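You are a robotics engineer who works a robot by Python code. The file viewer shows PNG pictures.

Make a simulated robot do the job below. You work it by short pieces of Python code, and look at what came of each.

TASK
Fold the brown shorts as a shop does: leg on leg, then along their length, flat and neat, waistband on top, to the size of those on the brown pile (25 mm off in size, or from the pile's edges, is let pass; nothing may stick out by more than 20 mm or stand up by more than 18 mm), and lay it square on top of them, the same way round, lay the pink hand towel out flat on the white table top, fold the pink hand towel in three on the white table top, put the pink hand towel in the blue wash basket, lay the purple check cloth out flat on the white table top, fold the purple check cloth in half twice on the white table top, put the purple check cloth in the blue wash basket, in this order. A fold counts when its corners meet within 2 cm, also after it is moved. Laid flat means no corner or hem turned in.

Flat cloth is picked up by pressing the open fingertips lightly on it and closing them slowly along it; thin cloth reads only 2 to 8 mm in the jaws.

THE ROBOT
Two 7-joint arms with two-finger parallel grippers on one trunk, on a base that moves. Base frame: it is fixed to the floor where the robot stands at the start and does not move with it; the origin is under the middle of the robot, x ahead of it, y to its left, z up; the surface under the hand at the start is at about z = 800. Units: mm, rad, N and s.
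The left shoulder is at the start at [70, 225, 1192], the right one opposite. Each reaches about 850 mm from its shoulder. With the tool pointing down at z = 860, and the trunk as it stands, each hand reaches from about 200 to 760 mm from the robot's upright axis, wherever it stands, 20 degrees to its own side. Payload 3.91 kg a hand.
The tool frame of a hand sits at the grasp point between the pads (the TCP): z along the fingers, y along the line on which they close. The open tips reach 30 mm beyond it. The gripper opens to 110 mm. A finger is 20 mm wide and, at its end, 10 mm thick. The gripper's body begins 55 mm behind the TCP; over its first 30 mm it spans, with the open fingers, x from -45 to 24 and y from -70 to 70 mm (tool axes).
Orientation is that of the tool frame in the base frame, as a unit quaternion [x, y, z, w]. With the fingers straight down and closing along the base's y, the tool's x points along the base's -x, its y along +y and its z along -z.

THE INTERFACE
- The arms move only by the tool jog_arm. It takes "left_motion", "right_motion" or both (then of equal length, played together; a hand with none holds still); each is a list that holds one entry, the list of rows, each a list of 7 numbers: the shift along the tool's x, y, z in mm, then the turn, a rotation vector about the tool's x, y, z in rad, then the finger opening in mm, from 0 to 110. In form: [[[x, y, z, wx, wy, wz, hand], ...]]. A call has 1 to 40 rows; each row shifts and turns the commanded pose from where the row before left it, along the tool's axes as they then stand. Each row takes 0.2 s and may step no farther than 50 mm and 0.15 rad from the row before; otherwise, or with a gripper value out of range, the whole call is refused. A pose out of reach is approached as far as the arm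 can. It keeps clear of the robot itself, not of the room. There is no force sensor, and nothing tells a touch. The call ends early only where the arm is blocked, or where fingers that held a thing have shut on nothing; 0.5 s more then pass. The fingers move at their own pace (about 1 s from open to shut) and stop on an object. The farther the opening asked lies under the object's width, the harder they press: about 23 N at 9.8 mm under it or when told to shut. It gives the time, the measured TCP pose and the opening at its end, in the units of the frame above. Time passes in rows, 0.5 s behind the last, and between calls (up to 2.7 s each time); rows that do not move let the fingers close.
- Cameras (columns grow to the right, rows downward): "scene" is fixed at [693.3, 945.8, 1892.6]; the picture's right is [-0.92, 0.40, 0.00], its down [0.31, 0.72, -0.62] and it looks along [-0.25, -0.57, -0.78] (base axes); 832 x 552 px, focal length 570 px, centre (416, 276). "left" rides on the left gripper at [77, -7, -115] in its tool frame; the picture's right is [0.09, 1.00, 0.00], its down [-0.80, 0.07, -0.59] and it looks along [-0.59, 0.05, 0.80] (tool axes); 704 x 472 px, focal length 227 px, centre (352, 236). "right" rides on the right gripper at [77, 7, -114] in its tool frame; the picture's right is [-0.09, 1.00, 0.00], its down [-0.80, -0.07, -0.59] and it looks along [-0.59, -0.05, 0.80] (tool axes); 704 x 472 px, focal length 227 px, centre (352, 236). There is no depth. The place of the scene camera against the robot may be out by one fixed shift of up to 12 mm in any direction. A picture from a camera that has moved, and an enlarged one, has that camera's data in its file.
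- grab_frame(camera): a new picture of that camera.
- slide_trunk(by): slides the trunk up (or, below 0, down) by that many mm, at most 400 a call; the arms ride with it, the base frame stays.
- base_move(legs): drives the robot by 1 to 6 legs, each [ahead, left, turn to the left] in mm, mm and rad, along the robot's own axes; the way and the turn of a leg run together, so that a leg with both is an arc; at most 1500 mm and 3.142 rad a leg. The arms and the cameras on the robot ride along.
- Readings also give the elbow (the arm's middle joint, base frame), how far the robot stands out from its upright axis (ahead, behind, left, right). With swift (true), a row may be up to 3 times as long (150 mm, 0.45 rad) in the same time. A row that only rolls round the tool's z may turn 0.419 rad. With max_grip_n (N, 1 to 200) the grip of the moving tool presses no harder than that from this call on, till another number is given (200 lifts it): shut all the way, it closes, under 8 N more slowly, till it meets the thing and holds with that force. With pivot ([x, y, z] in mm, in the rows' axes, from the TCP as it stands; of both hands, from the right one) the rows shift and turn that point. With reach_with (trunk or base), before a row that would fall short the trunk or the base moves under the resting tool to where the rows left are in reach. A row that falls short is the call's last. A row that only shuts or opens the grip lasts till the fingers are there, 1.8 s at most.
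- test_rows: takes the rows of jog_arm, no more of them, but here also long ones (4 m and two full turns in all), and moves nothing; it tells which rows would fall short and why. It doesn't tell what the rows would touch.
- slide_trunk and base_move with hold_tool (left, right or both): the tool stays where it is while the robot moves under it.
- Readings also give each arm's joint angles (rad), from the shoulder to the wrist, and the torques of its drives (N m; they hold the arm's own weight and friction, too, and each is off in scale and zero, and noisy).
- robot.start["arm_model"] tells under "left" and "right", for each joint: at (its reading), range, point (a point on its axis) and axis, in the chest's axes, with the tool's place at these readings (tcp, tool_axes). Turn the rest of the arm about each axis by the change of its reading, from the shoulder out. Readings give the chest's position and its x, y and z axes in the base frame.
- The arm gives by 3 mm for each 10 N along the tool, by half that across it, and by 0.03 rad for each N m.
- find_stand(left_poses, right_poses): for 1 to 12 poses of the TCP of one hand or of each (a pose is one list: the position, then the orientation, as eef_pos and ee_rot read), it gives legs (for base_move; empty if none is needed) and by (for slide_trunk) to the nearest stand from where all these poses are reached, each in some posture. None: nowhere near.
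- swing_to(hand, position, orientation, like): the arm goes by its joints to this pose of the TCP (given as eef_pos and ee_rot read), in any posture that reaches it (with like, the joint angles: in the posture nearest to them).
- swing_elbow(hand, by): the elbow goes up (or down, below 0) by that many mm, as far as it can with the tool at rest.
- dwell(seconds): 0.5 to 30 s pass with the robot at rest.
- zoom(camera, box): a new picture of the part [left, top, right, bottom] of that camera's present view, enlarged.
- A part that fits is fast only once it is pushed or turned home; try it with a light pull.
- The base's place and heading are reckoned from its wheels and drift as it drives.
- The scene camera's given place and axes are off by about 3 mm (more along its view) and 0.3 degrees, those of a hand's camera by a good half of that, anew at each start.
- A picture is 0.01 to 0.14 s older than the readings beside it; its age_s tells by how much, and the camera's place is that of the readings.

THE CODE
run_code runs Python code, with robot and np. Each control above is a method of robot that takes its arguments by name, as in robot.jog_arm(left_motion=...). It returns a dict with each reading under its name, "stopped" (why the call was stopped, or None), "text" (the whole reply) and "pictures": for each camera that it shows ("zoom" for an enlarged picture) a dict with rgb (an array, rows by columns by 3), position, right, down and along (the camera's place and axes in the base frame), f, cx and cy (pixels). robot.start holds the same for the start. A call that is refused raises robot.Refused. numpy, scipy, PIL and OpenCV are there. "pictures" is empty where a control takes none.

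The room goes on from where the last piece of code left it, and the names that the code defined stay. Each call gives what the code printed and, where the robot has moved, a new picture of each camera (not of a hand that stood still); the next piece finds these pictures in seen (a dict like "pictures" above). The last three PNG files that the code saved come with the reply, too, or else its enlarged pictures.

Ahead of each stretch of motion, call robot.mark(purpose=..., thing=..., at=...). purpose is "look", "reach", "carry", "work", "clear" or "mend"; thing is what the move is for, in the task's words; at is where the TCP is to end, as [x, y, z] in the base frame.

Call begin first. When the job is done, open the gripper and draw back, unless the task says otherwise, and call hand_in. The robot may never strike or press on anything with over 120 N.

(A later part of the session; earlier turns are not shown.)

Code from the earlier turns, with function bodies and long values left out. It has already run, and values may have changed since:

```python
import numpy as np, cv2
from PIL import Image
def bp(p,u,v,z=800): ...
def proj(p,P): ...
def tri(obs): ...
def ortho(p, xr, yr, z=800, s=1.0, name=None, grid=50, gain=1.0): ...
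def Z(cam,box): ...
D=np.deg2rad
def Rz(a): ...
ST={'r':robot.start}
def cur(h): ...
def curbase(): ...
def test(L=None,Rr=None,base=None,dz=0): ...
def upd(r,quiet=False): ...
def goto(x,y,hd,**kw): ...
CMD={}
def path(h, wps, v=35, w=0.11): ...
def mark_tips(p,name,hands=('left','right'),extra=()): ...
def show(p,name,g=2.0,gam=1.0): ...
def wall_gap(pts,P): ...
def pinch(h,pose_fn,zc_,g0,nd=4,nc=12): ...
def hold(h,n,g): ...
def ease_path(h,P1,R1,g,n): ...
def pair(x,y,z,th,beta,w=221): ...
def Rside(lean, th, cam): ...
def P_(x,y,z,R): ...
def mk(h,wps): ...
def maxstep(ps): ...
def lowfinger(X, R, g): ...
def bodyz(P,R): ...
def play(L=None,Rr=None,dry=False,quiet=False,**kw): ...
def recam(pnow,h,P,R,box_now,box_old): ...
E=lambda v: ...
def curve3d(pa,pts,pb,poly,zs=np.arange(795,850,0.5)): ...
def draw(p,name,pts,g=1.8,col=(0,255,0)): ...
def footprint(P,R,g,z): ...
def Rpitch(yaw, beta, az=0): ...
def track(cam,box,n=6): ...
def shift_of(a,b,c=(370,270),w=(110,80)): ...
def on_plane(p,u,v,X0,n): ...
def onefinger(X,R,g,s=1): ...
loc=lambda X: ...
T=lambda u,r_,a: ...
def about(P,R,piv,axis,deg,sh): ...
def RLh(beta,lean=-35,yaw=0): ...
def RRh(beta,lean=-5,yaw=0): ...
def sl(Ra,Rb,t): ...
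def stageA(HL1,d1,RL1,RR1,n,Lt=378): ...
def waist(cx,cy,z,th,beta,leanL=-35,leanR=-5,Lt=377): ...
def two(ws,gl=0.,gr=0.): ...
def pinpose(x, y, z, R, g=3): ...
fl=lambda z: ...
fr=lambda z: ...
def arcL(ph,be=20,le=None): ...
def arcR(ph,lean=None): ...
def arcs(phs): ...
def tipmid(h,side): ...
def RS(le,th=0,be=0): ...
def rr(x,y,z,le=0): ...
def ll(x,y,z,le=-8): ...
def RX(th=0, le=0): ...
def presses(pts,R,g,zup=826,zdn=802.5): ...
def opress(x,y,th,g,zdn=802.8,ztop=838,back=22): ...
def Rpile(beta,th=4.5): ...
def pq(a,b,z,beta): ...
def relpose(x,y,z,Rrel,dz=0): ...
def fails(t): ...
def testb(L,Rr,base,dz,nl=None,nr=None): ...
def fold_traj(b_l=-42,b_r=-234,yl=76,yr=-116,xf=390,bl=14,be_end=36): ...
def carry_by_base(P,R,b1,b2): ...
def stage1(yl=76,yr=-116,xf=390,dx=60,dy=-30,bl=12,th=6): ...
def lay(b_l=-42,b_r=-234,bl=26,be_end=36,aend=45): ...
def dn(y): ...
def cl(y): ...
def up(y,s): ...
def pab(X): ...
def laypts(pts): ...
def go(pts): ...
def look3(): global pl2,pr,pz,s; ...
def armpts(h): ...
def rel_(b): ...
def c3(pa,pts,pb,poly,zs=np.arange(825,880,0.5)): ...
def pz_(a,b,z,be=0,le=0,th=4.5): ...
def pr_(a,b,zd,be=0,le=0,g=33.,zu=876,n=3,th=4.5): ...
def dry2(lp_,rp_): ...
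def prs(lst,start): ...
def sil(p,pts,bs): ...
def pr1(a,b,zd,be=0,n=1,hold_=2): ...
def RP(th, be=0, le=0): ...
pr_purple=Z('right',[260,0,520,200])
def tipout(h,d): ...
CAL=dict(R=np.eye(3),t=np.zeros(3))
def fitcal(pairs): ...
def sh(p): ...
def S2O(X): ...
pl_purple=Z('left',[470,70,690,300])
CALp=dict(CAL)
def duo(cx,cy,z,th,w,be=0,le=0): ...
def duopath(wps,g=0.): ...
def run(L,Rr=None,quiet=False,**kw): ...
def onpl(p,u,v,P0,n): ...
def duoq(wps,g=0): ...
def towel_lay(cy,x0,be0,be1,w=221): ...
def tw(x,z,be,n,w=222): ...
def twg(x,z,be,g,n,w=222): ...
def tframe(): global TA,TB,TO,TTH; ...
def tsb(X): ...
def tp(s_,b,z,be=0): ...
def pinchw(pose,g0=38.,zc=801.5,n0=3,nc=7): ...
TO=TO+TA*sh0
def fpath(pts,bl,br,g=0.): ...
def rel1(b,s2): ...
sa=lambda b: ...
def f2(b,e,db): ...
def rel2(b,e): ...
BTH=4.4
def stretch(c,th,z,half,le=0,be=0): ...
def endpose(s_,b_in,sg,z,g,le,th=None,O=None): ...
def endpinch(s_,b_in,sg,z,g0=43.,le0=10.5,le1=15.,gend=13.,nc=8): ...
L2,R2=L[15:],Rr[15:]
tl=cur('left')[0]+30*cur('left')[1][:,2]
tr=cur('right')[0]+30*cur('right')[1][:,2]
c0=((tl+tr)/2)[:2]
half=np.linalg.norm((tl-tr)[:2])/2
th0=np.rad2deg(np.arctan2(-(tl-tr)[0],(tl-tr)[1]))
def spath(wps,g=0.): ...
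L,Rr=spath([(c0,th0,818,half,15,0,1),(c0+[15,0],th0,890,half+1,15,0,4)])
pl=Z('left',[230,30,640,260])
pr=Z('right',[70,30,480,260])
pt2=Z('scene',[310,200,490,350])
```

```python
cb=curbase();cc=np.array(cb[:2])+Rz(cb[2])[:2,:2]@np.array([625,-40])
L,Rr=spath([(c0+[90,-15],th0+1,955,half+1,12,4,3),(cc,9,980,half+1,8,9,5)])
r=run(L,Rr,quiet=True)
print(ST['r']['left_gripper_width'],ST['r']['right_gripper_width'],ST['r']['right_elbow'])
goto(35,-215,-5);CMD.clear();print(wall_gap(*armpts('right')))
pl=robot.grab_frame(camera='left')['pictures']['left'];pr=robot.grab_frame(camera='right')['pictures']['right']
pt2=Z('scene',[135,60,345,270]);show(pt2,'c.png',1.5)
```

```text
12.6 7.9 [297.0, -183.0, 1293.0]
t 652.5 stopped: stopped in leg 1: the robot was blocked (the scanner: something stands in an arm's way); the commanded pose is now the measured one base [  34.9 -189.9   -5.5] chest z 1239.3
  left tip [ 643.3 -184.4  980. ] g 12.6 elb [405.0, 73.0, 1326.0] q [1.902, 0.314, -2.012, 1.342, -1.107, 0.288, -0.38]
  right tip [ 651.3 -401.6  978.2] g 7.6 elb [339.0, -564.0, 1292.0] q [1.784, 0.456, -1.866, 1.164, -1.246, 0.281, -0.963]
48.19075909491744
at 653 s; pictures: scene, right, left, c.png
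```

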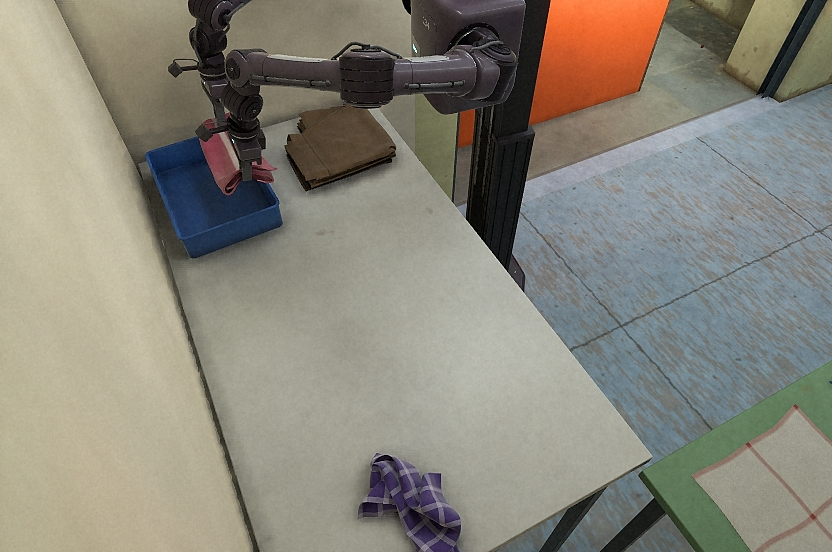

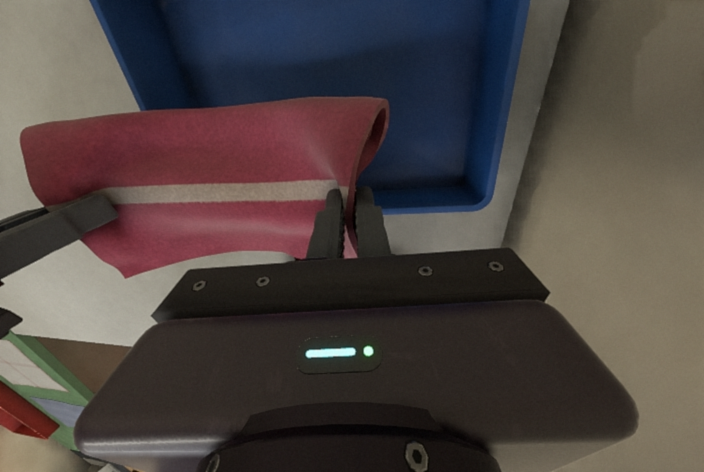

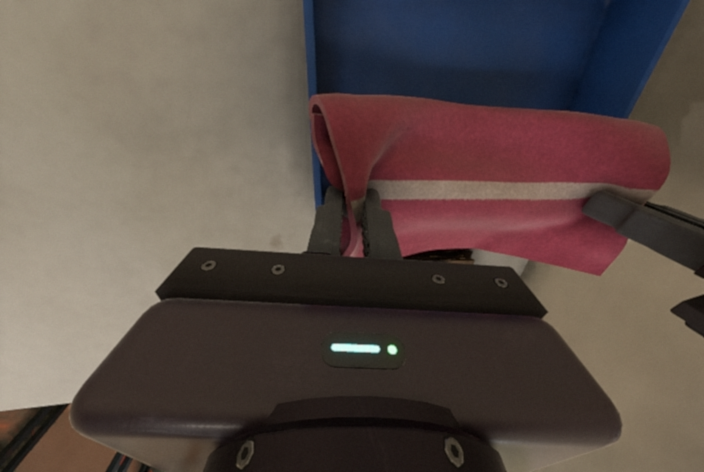

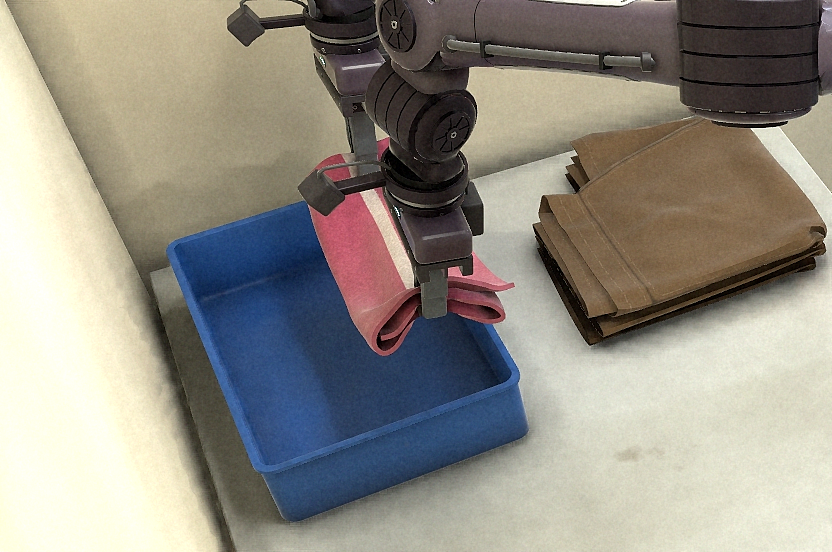

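```python
pz=Z('scene',[225,160,275,195]);mark_tips(sh(pz),'a.png',['left'])
prz=Z('right',[420,120,580,260]);show(prz,'b.png',1.8)
print(bp(pr,497,195,882),bp(pr,529,5,882),bp(pr,470,211,882),bp(pr,385,213,882),bp(pr,92,5,882),bp(pr,140,108,882))
print(bp(pl,304,5,882),bp(pl,313,195,882))
print('table edge',bp(pr,503,247,800),bp(pr,569,5,800))
pts,P=armpts('right');print(pts.round(0))
print([S2O(x).round(0) for x in [(595,-145),(843,-119),(879,-490),(635,-510),(189,-610),(920,-565)]])
```

```text
[ 630.24 -539.5   882.  ] [ 777.05 -524.8   882.  ] [ 611.65 -516.8   882.  ] [ 606.18 -424.7   882.  ] [ 805.71 -145.31  882.  ] [ 721.58 -151.97  882.  ]
[ 772.75 -147.21  882.  ] [ 615.36 -157.19  882.  ]
table edge [ 522.79 -605.84  800.  ] [ 797.26 -593.52  800.  ]
[[  88. -357. 1239.]
 [  81. -427. 1239.]
 [ 156. -474. 1256.]
 [ 341. -568. 1293.]
 [ 591. -430. 1269.]
 [ 615. -437. 1198.]
 [ 623. -429. 1145.]]
[array([ 583., -158.,    0.]), array([ 831., -137.,    0.]), array([ 860., -508.,    0.]), array([ 616., -523.,    0.]), array([ 168., -615.,    0.]), array([ 899., -584.,    0.])]
at 653 s; pictures: a.png, b.png
```

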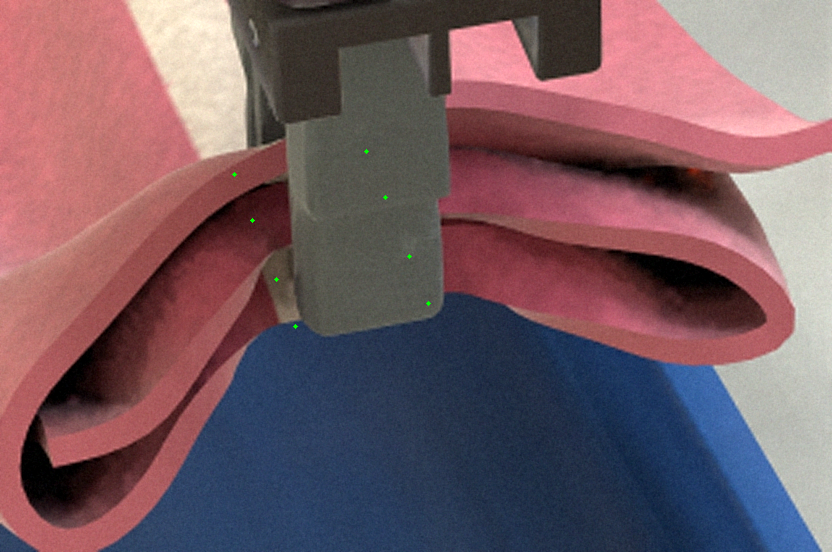

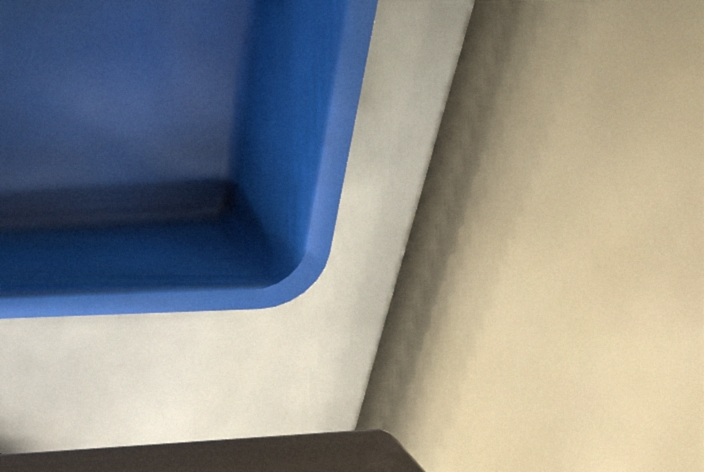

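```python
BC=np.array([706.,-340.]);hf=half+1
L,Rr=spath([(np.array([700,-305]),3.5,975,hf,3,9,3),(BC,BTH,955,hf,2,9,2)])
r=run(L,Rr);print(armpts('right')[0][3])
L,Rr=spath([(BC,BTH,880,hf,2,9,4)])
r=run(L,Rr);print(armpts('right')[0][3])
pt2=Z('scene',[135,100,315,270]);show(pt2,'c.png',1.5)
```

```text
t 654.7 stopped: None base [  34.9 -190.    -5.5] chest z 1239.3
  left tip [ 697.2 -231.2  955.3] g 13.0 elb [408.0, -51.0, 1290.0] q [1.778, -0.106, -2.159, 0.728, -1.169, 0.463, -0.485]
  right tip [ 713.9 -448.7  956.2] g 7.6 elb [371.0, -487.0, 1273.0] q [1.716, 0.176, -2.065, 0.6, -1.232, 0.45, -1.236]
    left err [-0.6 -0.2  0.3] [-0.  -0.2 -0.2]
    right err [-0.6  0.3  1.2] [ 0.1 -0.1 -0.1]
[ 373.29 -490.94 1273.86]
t 656.9 stopped: None base [  34.9 -190.    -5.5] chest z 1239.3
  left tip [ 698.  -230.1  880.8] g 13.0 elb [410.0, -60.0, 1245.0] q [1.628, -0.136, -2.203, 0.644, -1.07, 0.408, -0.482]
  right tip [ 714.4 -447.6  881.4] g 7.6 elb [375.0, -476.0, 1230.0] q [1.573, 0.138, -2.091, 0.517, -1.112, 0.429, -1.223]
    left err [0.2 0.9 0.8] [-0.  -0.2 -0.2]
    right err [-0.1  1.4  1.4] [-0.  -0.1 -0.1]
[ 377.56 -480.08 1230.82]
at 657 s; pictures: scene, right, left, c.png
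```

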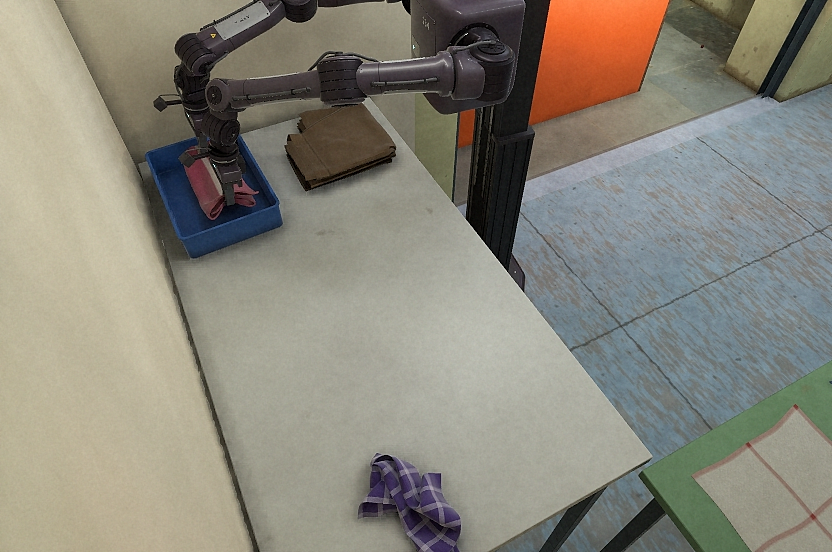

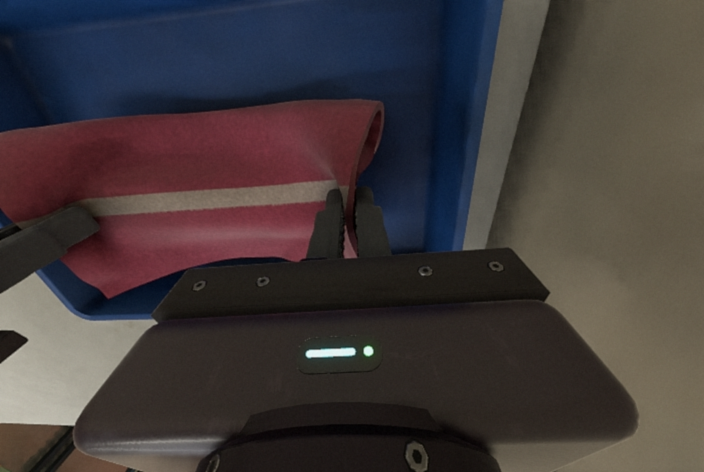

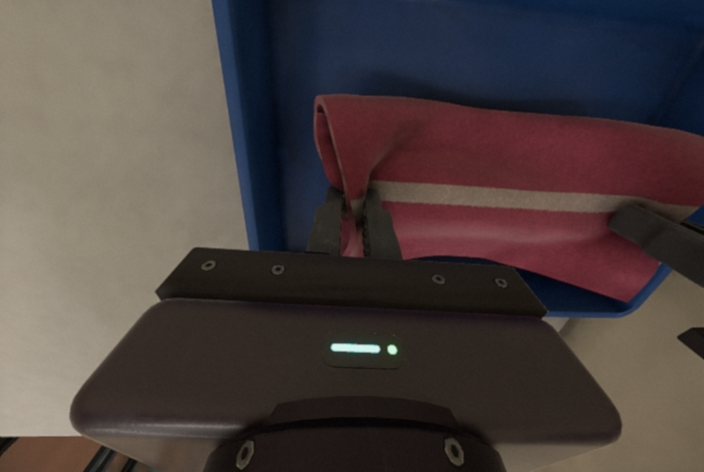

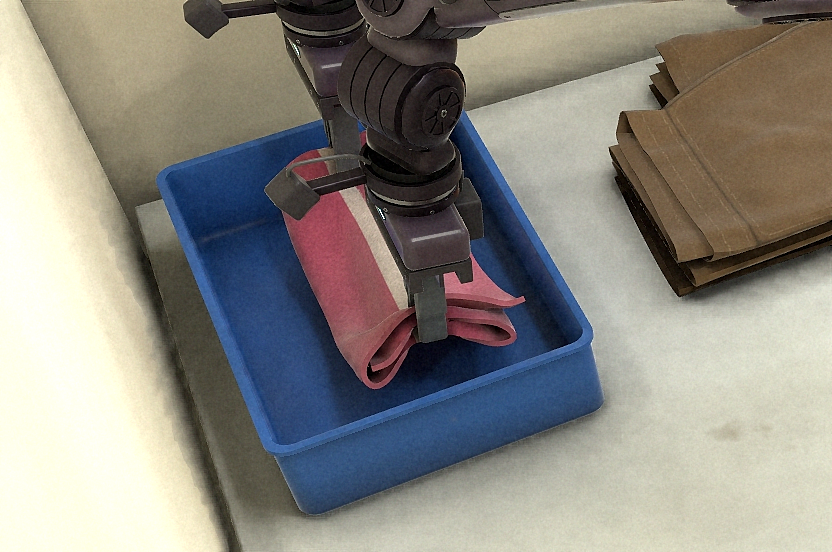

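```python
import inspect
print(cur('left'), cur('right'))
print(BC,BTH,hf)
```

```text
(array([ 693.1, -229.4,  910.4]), array([[ 0.98,  0.07,  0.16],
       [ 0.07, -1.  , -0.02],
       [ 0.16,  0.04, -0.99]])) (array([ 709.7, -449. ,  911. ]), array([[ 0.98,  0.08,  0.16],
       [ 0.07, -1.  ,  0.05],
       [ 0.16, -0.03, -0.99]]))
[ 706. -340.] 4.4 109.29454862824562
at 657 s; pictures: none, as the robot has not moved
```

```python
ps=robot.grab_frame(camera='scene')['pictures']['scene']
uv=proj(sh(ps),np.array([[706,-340,850.]]));print(uv)
u,v=uv[0]
p=Z('scene',[int(u-75),int(v-55),int(u+75),int(v+55)]);show(p,'a.png',1.0)
pl=robot.grab_frame(camera='left')['pictures']['left'];show(pl,'b.png',1.0)
pr=robot.grab_frame(camera='right')['pictures']['right'];show(pr,'c.png',1.0)
```

```text
[[218.82 183.2 ]]
at 657 s; pictures: a.png, b.png, c.png
```

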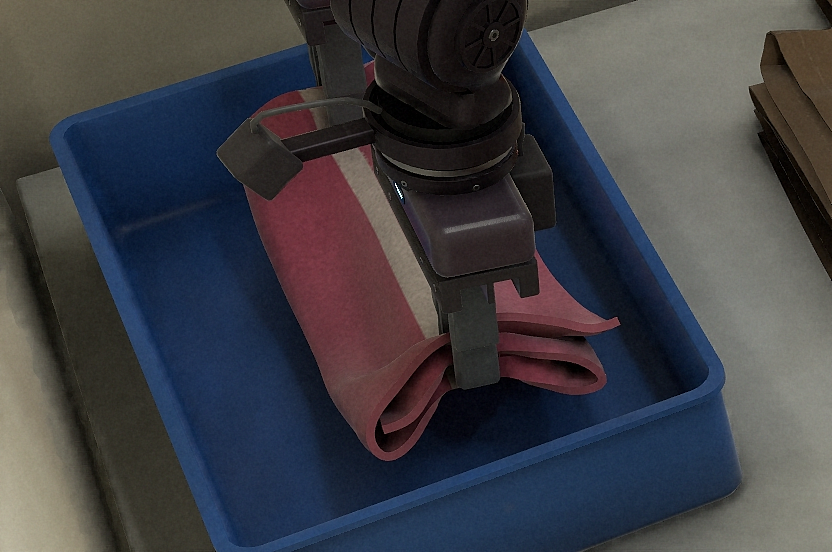

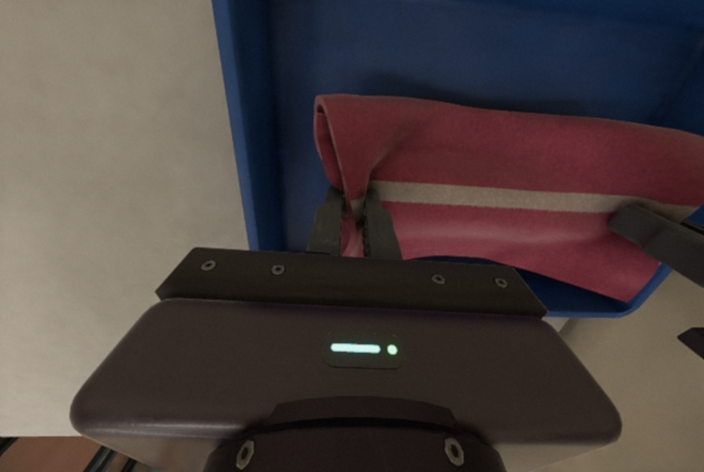

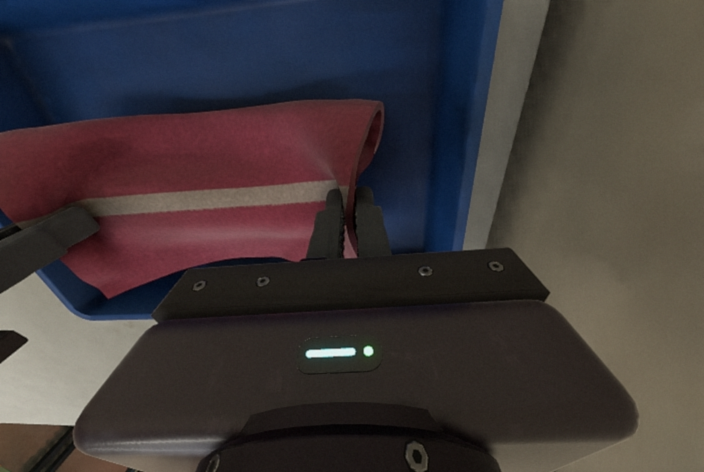

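```python
a=np.array([np.cos(D(BTH)),np.sin(D(BTH))])
L,Rr=spath([(BC+a*22,BTH,864,hf,2,10,2),(BC+a*19,BTH,850,hf,2,10,2),(BC+a*4,BTH,832,hf,2,9,3),(BC+a*0,BTH,820,hf+1,3,8,2)])
print(play(L,Rr,dry=True))
```

```text
every row is in reach
at 657 s; pictures: scene
```

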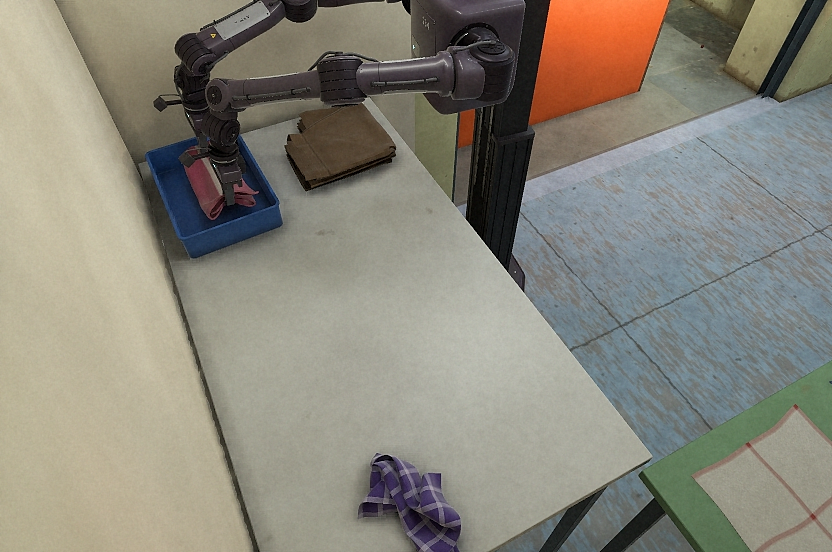

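```python
robot.mark(purpose='carry',thing='pink hand towel',at=[706,-340,850])
r=run(L,Rr)
p=Z('scene',[int(u-75),int(v-50),int(u+75),int(v+60)]);show(p,'a.png',1.2)
```

```text
t 659.4 stopped: None base [  34.9 -190.    -5.5] chest z 1239.2
  left tip [ 698.3 -230.2  820.5] g 13.0 elb [398.0, -84.0, 1197.0] q [1.47, -0.227, -2.335, 0.429, -0.967, 0.506, -0.489]
  right tip [ 714.9 -448.9  821.4] g 7.6 elb [374.0, -445.0, 1188.0] q [1.449, 0.021, -2.409, 0.339, -0.873, 0.7, -1.054]
    left err [ 0.7 -0.2  0.5] [ 0.1 -0.  -0.2]
    right err [0.5 1.1 1.4] [0.  0.1 0.1]
at 659 s; pictures: scene, right, left, a.png
```

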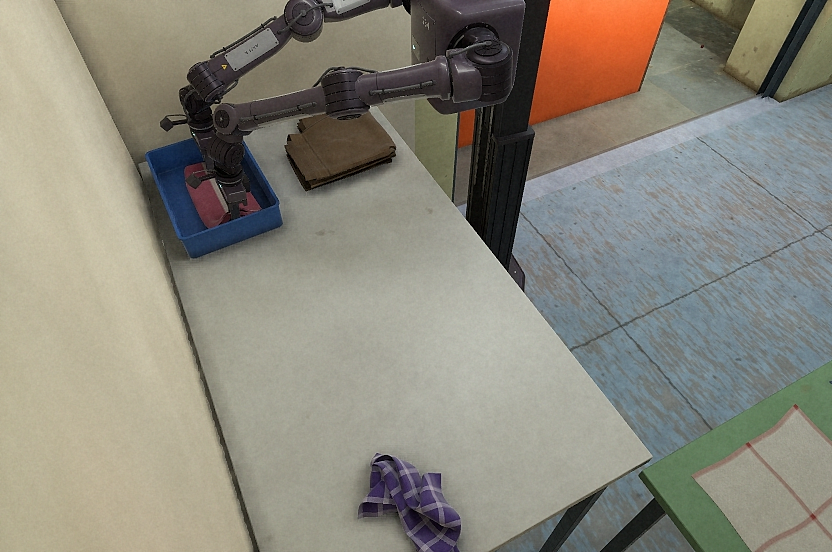

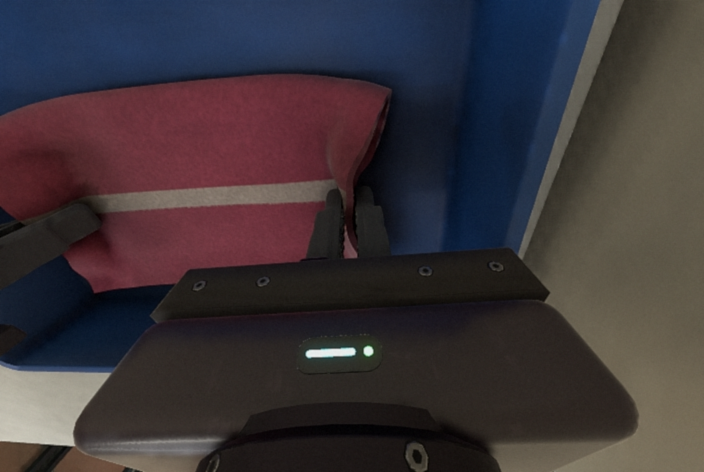

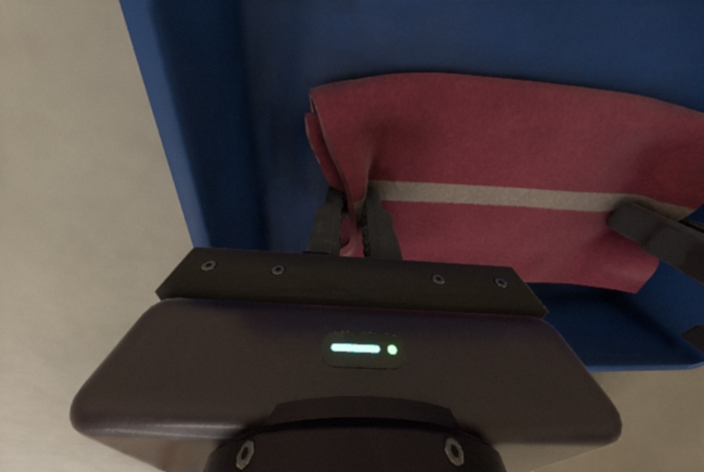

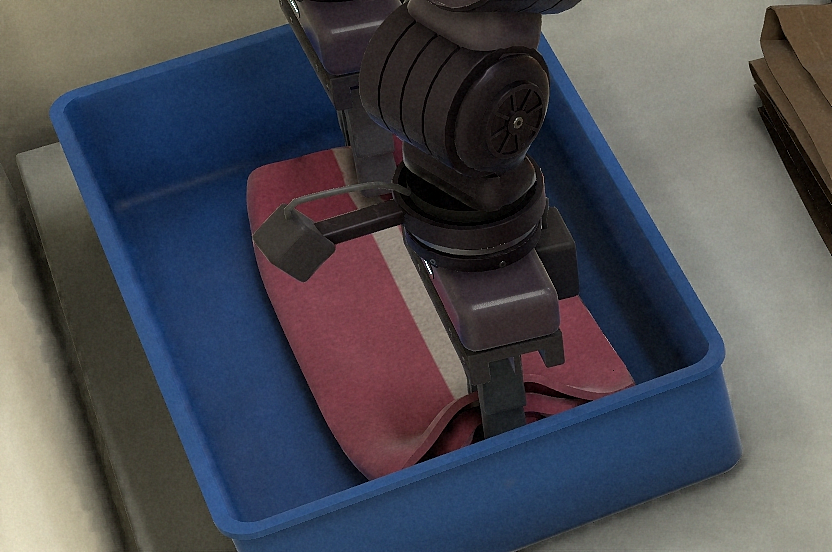

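```python
L1,R1=[],[]
wl=[];wr=[]
for (hh,z,le,g,n) in [(hf+9,820,3,28,2),(hf+18,821,3,46,2),(hf+18,821,3,46,1),(hf+20,860,3,46,2),(hf+18,925,2,46,2)]:
    A,B=stretch(BC,BTH,z,hh,le,8);wl.append((*A,g,n));wr.append((*B,g,n))
L=path('left',wl);Rr=path('right',wr)
robot.mark(purpose='clear',thing='pink hand towel',at=[706,-340,955])
r=run(L,Rr)
print(wall_gap(*armpts('right')))
p=Z('scene',[int(u-75),int(v-50),int(u+75),int(v+60)]);show(p,'a.png',1.2)
```

```text
t 662.4 stopped: None base [  34.9 -190.    -5.5] chest z 1239.1
  left tip [ 695.7 -212.6  926. ] g 46.1 elb [413.0, -35.0, 1277.0] q [1.735, -0.051, -2.155, 0.766, -1.136, 0.428, -0.49]
  right tip [ 715.1 -466.5  926.3] g 46.1 elb [372.0, -483.0, 1266.0] q [1.702, 0.154, -2.281, 0.593, -1.077, 0.618, -1.141]
    left err [-0.5  0.6  1. ] [-0.2  0.   0.1]
    right err [-0.7  0.4  1.3] [ 0.1  0.  -0.1]
115.94096491267396
at 662 s; pictures: scene, right, left, a.png
```

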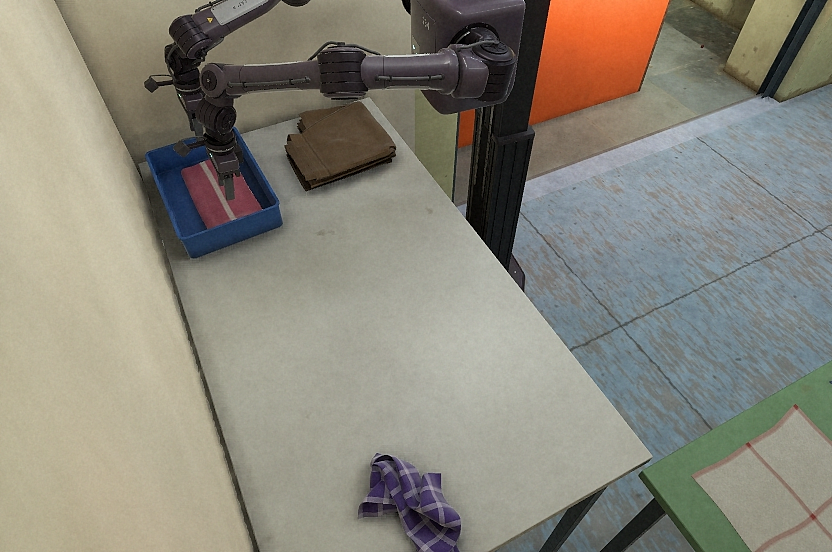

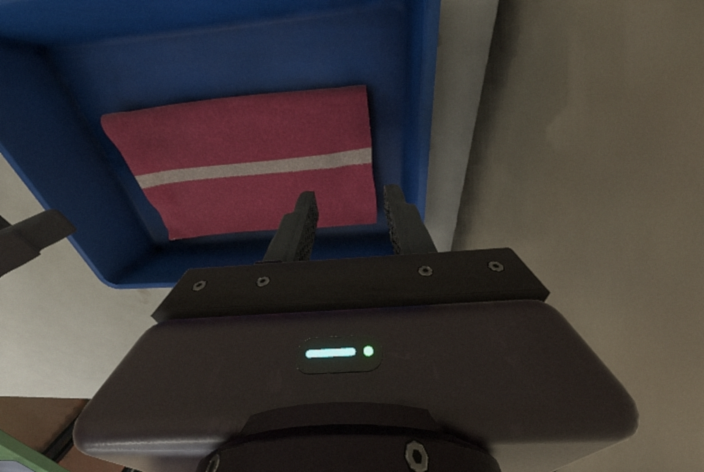

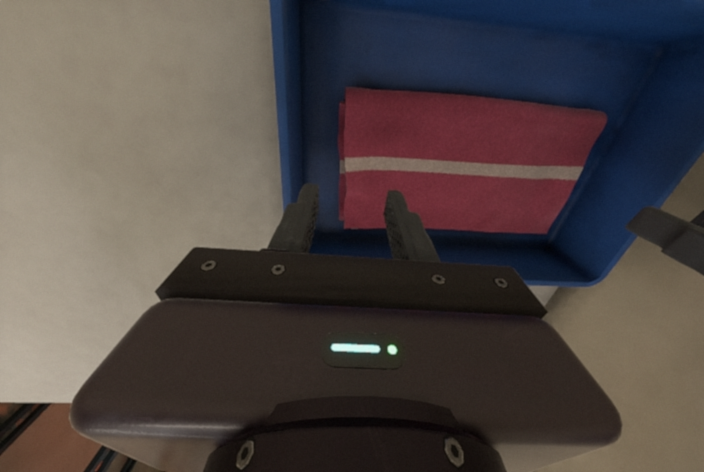

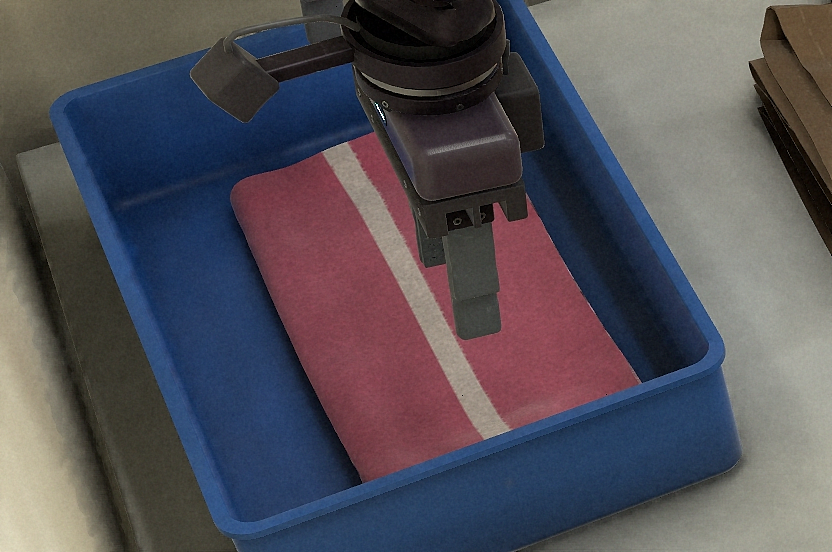

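```python
pa=Z('left',[310,70,490,250]);show(pa,'a.png',1.6)
pb=Z('right',[230,70,410,250]);show(pb,'b.png',1.6)
pl=seen['left'];pr=seen['right']
im1=ortho(pl,(590,860),(-530,-150),z=815,s=2,gain=1.6);im2=ortho(pr,(590,860),(-530,-150),z=815,s=2,gain=1.6)
Image.fromarray(np.vstack([im1,im2])).save('c.png')
pl_basket,pr_basket=pl,pr
```

```text
at 662 s; pictures: a.png, b.png, c.png
```

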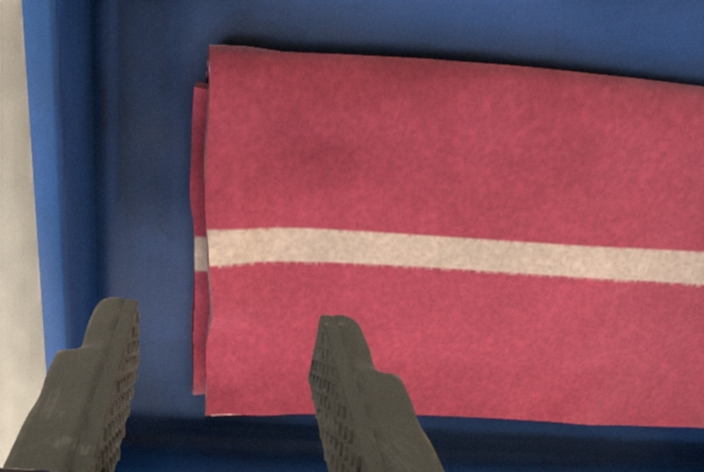

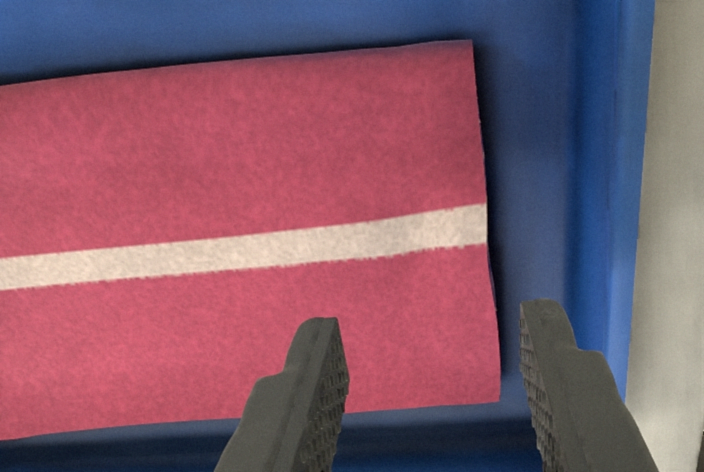

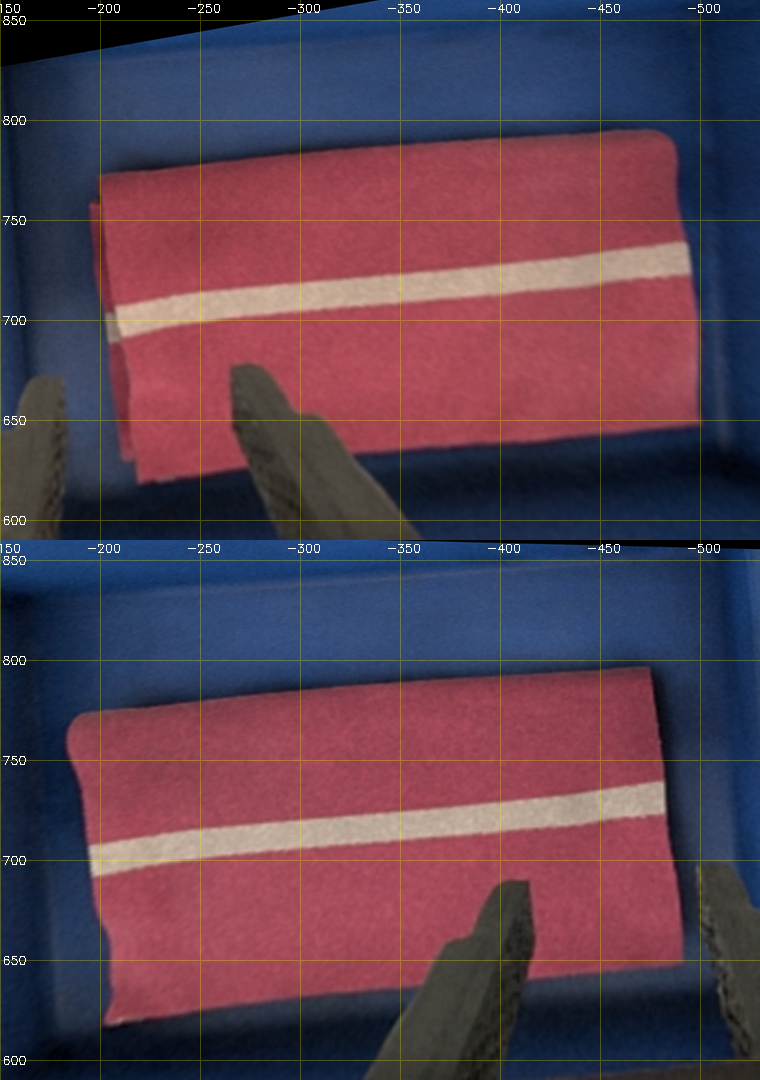

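```python
pc2=Z('scene',[335,442,501,552]);show(pc2,'a.png',1.5)
show(pr_purple,'b.png',1.3);show(pl_purple,'c.png',1.3)
print(pr_purple['position'],pl_purple['position'],CALp)
```

```text
[ 537.3  586.  1058.2] [ 390.5  814.5 1045.8] {'R': array([[ 1.  ,  0.04,  0.  ],
       [-0.04,  1.  , -0.  ],
       [-0.  ,  0.  ,  1.  ]]), 't': array([-14.28,  -0.03,   0.  ])}
at 662 s; pictures: a.png, b.png, c.png
```

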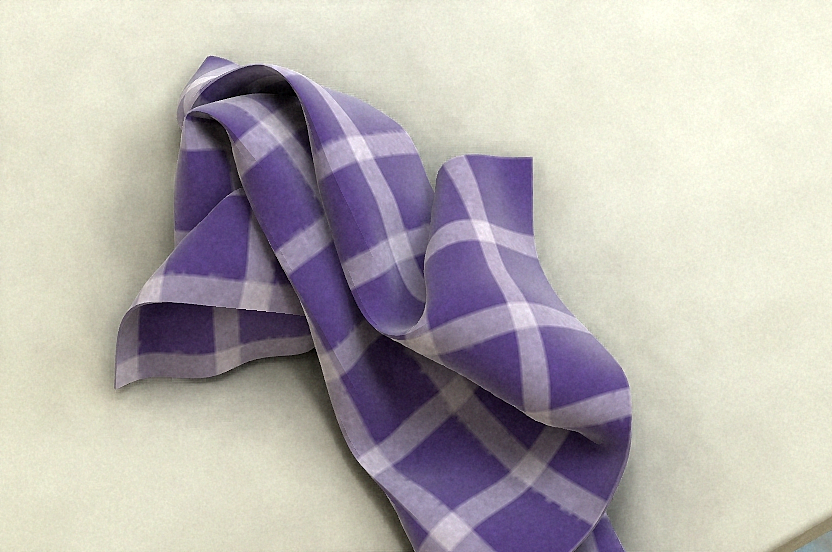

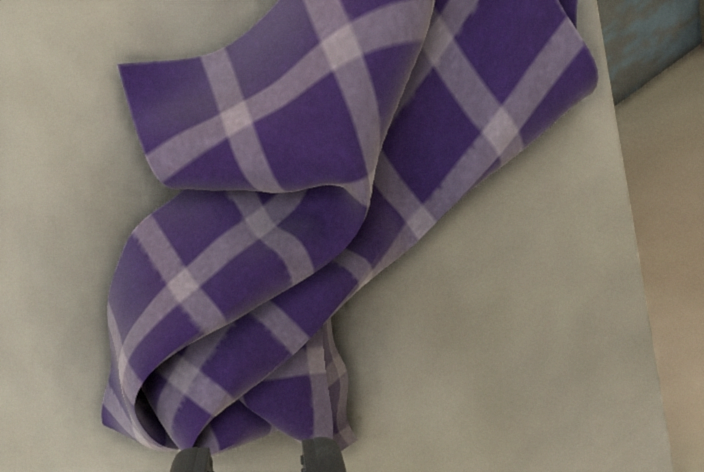

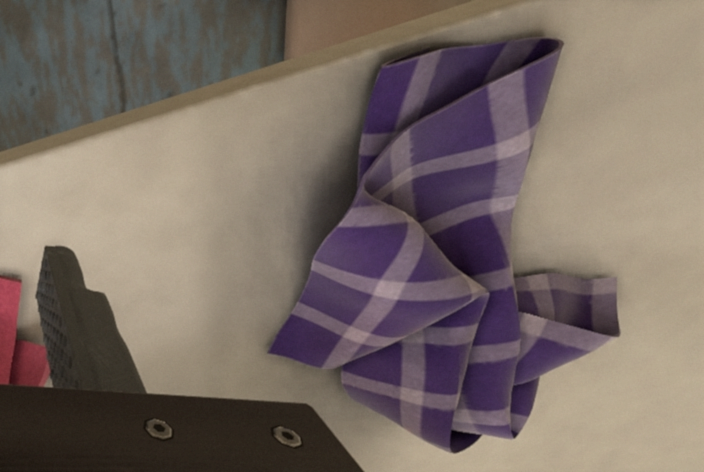

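```python
print(CAL)
def toScene(p,C):
    q=dict(p);Rm=C['R'];t=C['t']
    q['position']=Rm.T@(np.array(p['position'])-t)
    for k in ('right','down','along'): q[k]=Rm.T@np.array(p[k])
    return q
prs=toScene(pr_purple,CALp);pls=toScene(pl_purple,CALp)
ims=[ortho(q,(460,710),(480,820),z=805,s=2,gain=1.5) for q in (pc2,prs,pls)]
Image.fromarray(np.vstack(ims)).save('a.png')
```

```text
{'R': array([[ 1.  ,  0.02,  0.  ],
       [-0.02,  1.  , -0.  ],
       [-0.  ,  0.  ,  1.  ]]), 't': array([-9.15, -0.88,  0.  ])}
at 662 s; pictures: a.png
```

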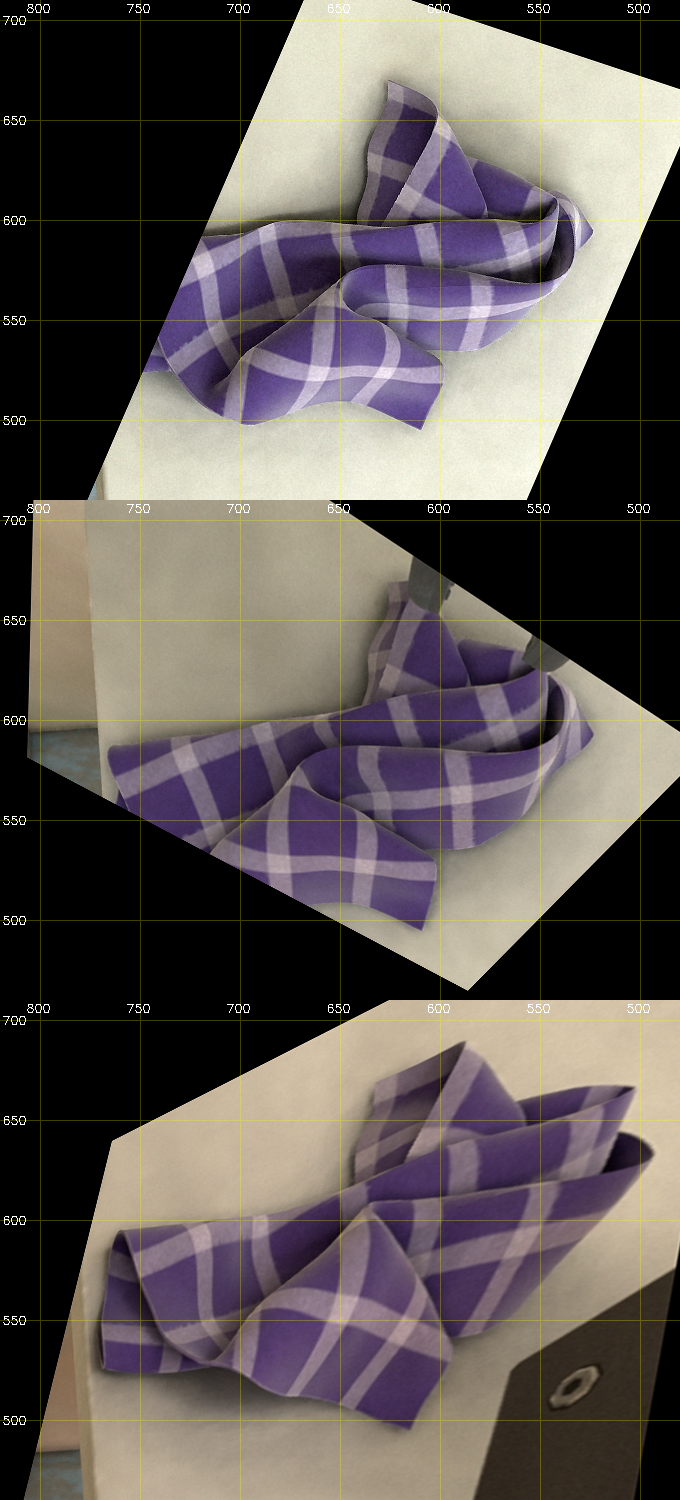

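```python
A_=S2O((510,618));B_=S2O((540,760));print(A_,B_)
for base in [(0,385,25),(20,385,25),(20,385,20)]:
    Lq=[(*P_(B_[0],B_[1],900,RP(40)),40),(*P_(B_[0],B_[1],880,RP(85)),40),(*P_(B_[0],B_[1],800,RP(85)),40),(*P_(B_[0]-40,B_[1]-60,1130,RP(20)),0)]
    Rq=[(*P_(A_[0],A_[1],900,RX(40)),40),(*P_(A_[0],A_[1],880,RX(-17)),40),(*P_(A_[0],A_[1],800,RX(-17)),40),(*P_(A_[0]+60,A_[1]-170,1130,RX(20)),0)]
    print(base,fails(test(Lq,Rq,base=base)))
```

```text
[513.05 606.84   0.  ] [545.87 748.22   0.  ]
(0, 385, 25) {}
(20, 385, 25) {}
(20, 385, 20) {}
at 662 s; pictures: scene
```

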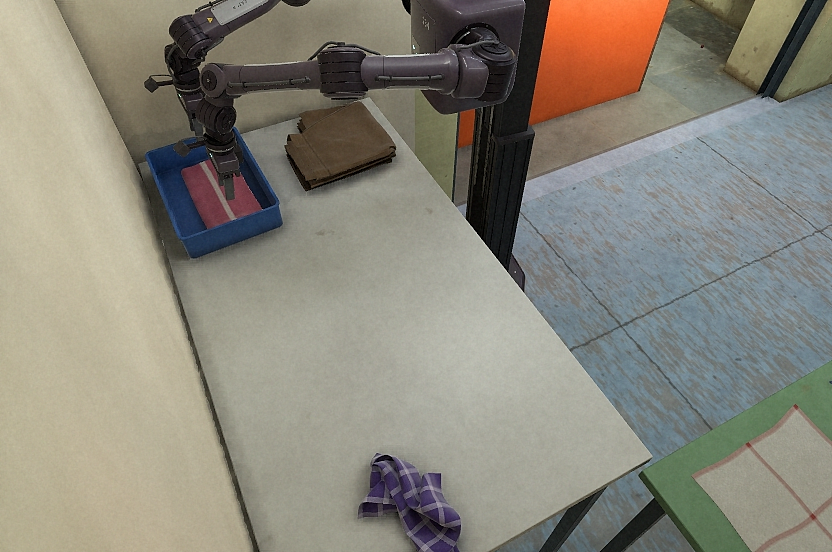

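```python
def legs_via(pts):
    cb=list(curbase());out=[]
    for x,y,hd in pts:
        th=D(hd-cb[2]);d=Rz(-cb[2]-np.rad2deg(th)/2)@np.array([x-cb[0],y-cb[1],0])
        if abs(th)>1e-6:d=d/(np.sin(th/2)/(th/2))
        out.append([float(d[0]),float(d[1]),float(th)]);cb=[x,y,hd]
    return out
robot.mark(purpose='reach',thing='purple check cloth',at=[610,670,956])
r=upd(robot.base_move(legs=legs_via([(-15,90,0),(0,380,22)])));CMD.clear()
print(r['stopped'],curbase(),cur('left')[0],cur('right')[0])
```

```text
t 666.4 stopped: None base [  1.4 370.6  21.4] chest z 1239.1
  left tip [601.8 653.3 925.2] g 46.1 elb [271.0, 681.0, 1276.0] q [1.733, -0.056, -2.159, 0.761, -1.138, 0.429, -0.492]
  right tip [734.  435.6 926.5] g 46.1 elb [436.0, 265.0, 1266.0] q [1.703, 0.155, -2.281, 0.595, -1.077, 0.616, -1.141]
None (1.4, 370.6, np.float64(21.371325758379708)) [597.7 652.1 954.9] [731.  432.5 956.2]
at 666 s; pictures: scene, right, left
```

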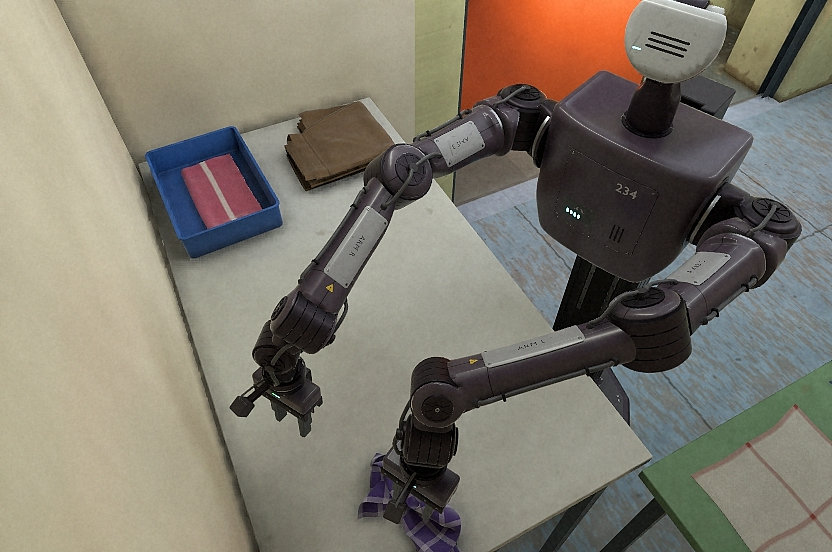

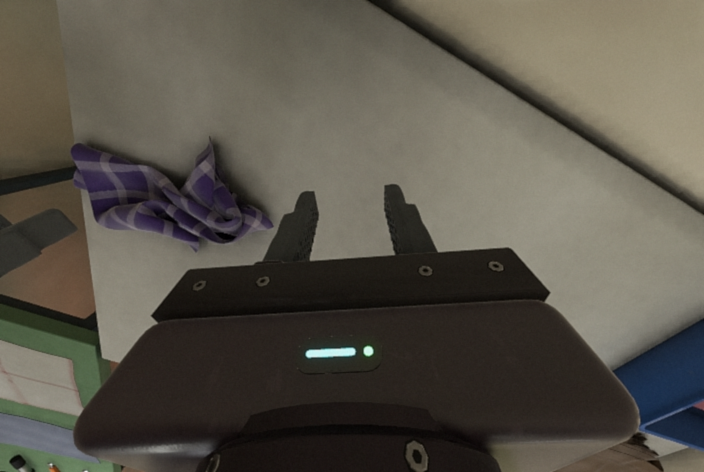

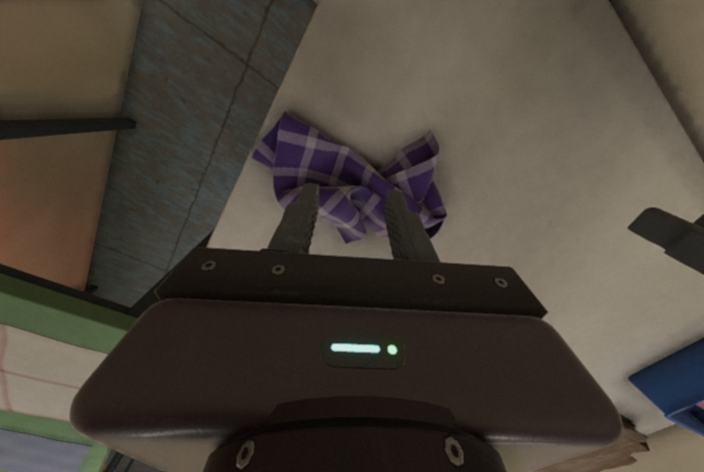

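```python
pa=Z('left',[240,100,460,250]);show(pa,'a.png',1.7)
pb=Z('right',[60,120,285,270]);show(pb,'b.png',1.7)
pB=Z('left',[240,105,330,185]);show(pB,'c.png',2)
```

```text
at 666 s; pictures: a.png, b.png, c.png
```

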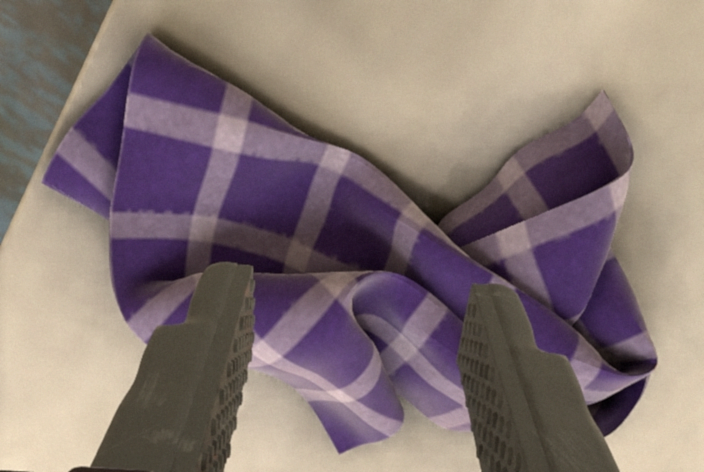

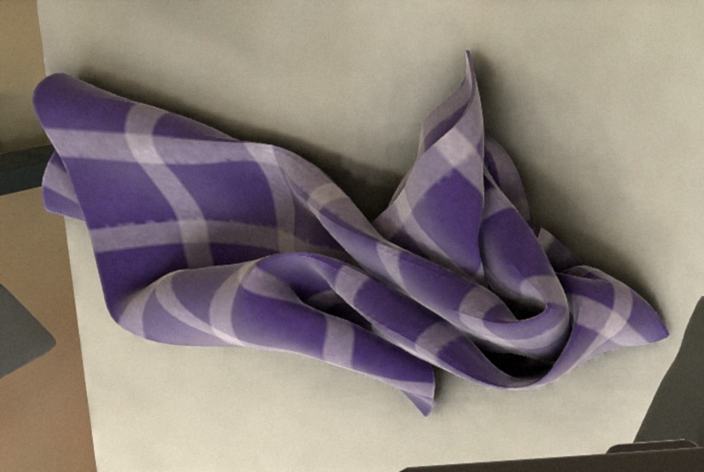

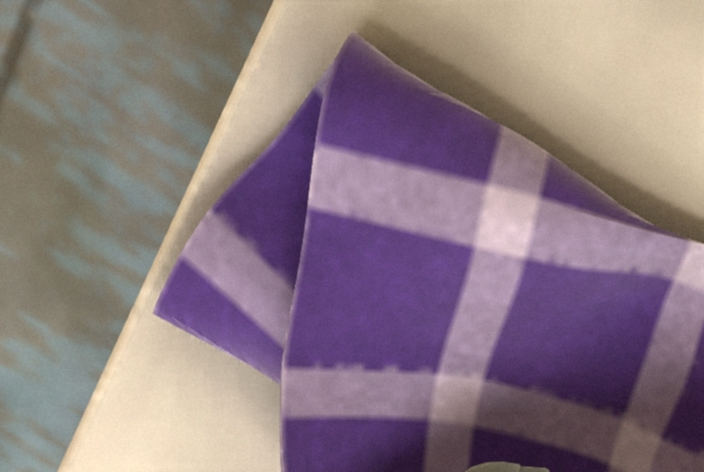

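```python
XA,e=tri([(pa,340,453),(pb,427,415)]);print('A',XA,e)
XB,e=tri([(pB,154,314),(pb,45,208)]);print('B',XB,e,bp(pB,154,314,802))
XC,e=tri([(pa,603,90),(pb,468,50)]);print('C',XC,e)
print('D',bp(pb,668,335,802))
print('edge',bp(pB,58,470),bp(pB,270,3))
fitcal([((495.5,610),XA),((669,626),XC),((595,524),bp(pb,668,335,802))])
ims=[ortho(q,(460,710),(480,820),z=803,s=2,gain=1.5) for q in (pa,pb,sh(pls))]
Image.fromarray(np.vstack(ims)).save('a.png')
```

```text
A [513.7  593.48 804.33] [np.float64(0.2), np.float64(0.2)]
B [549.19 747.61 811.73] [np.float64(1.4), np.float64(1.4)] [544.5  748.93 802.  ]
C [688.78 602.7  803.48] [np.float64(0.4), np.float64(0.4)]
D [609.24 502.07 802.  ]
edge [503.64 752.26 800.  ] [605.21 755.05 800.  ]
turn -2.46 res [[-0.3, 0.2], [0.8, 0.9], [-0.5, -1.0]]
at 666 s; pictures: a.png
```

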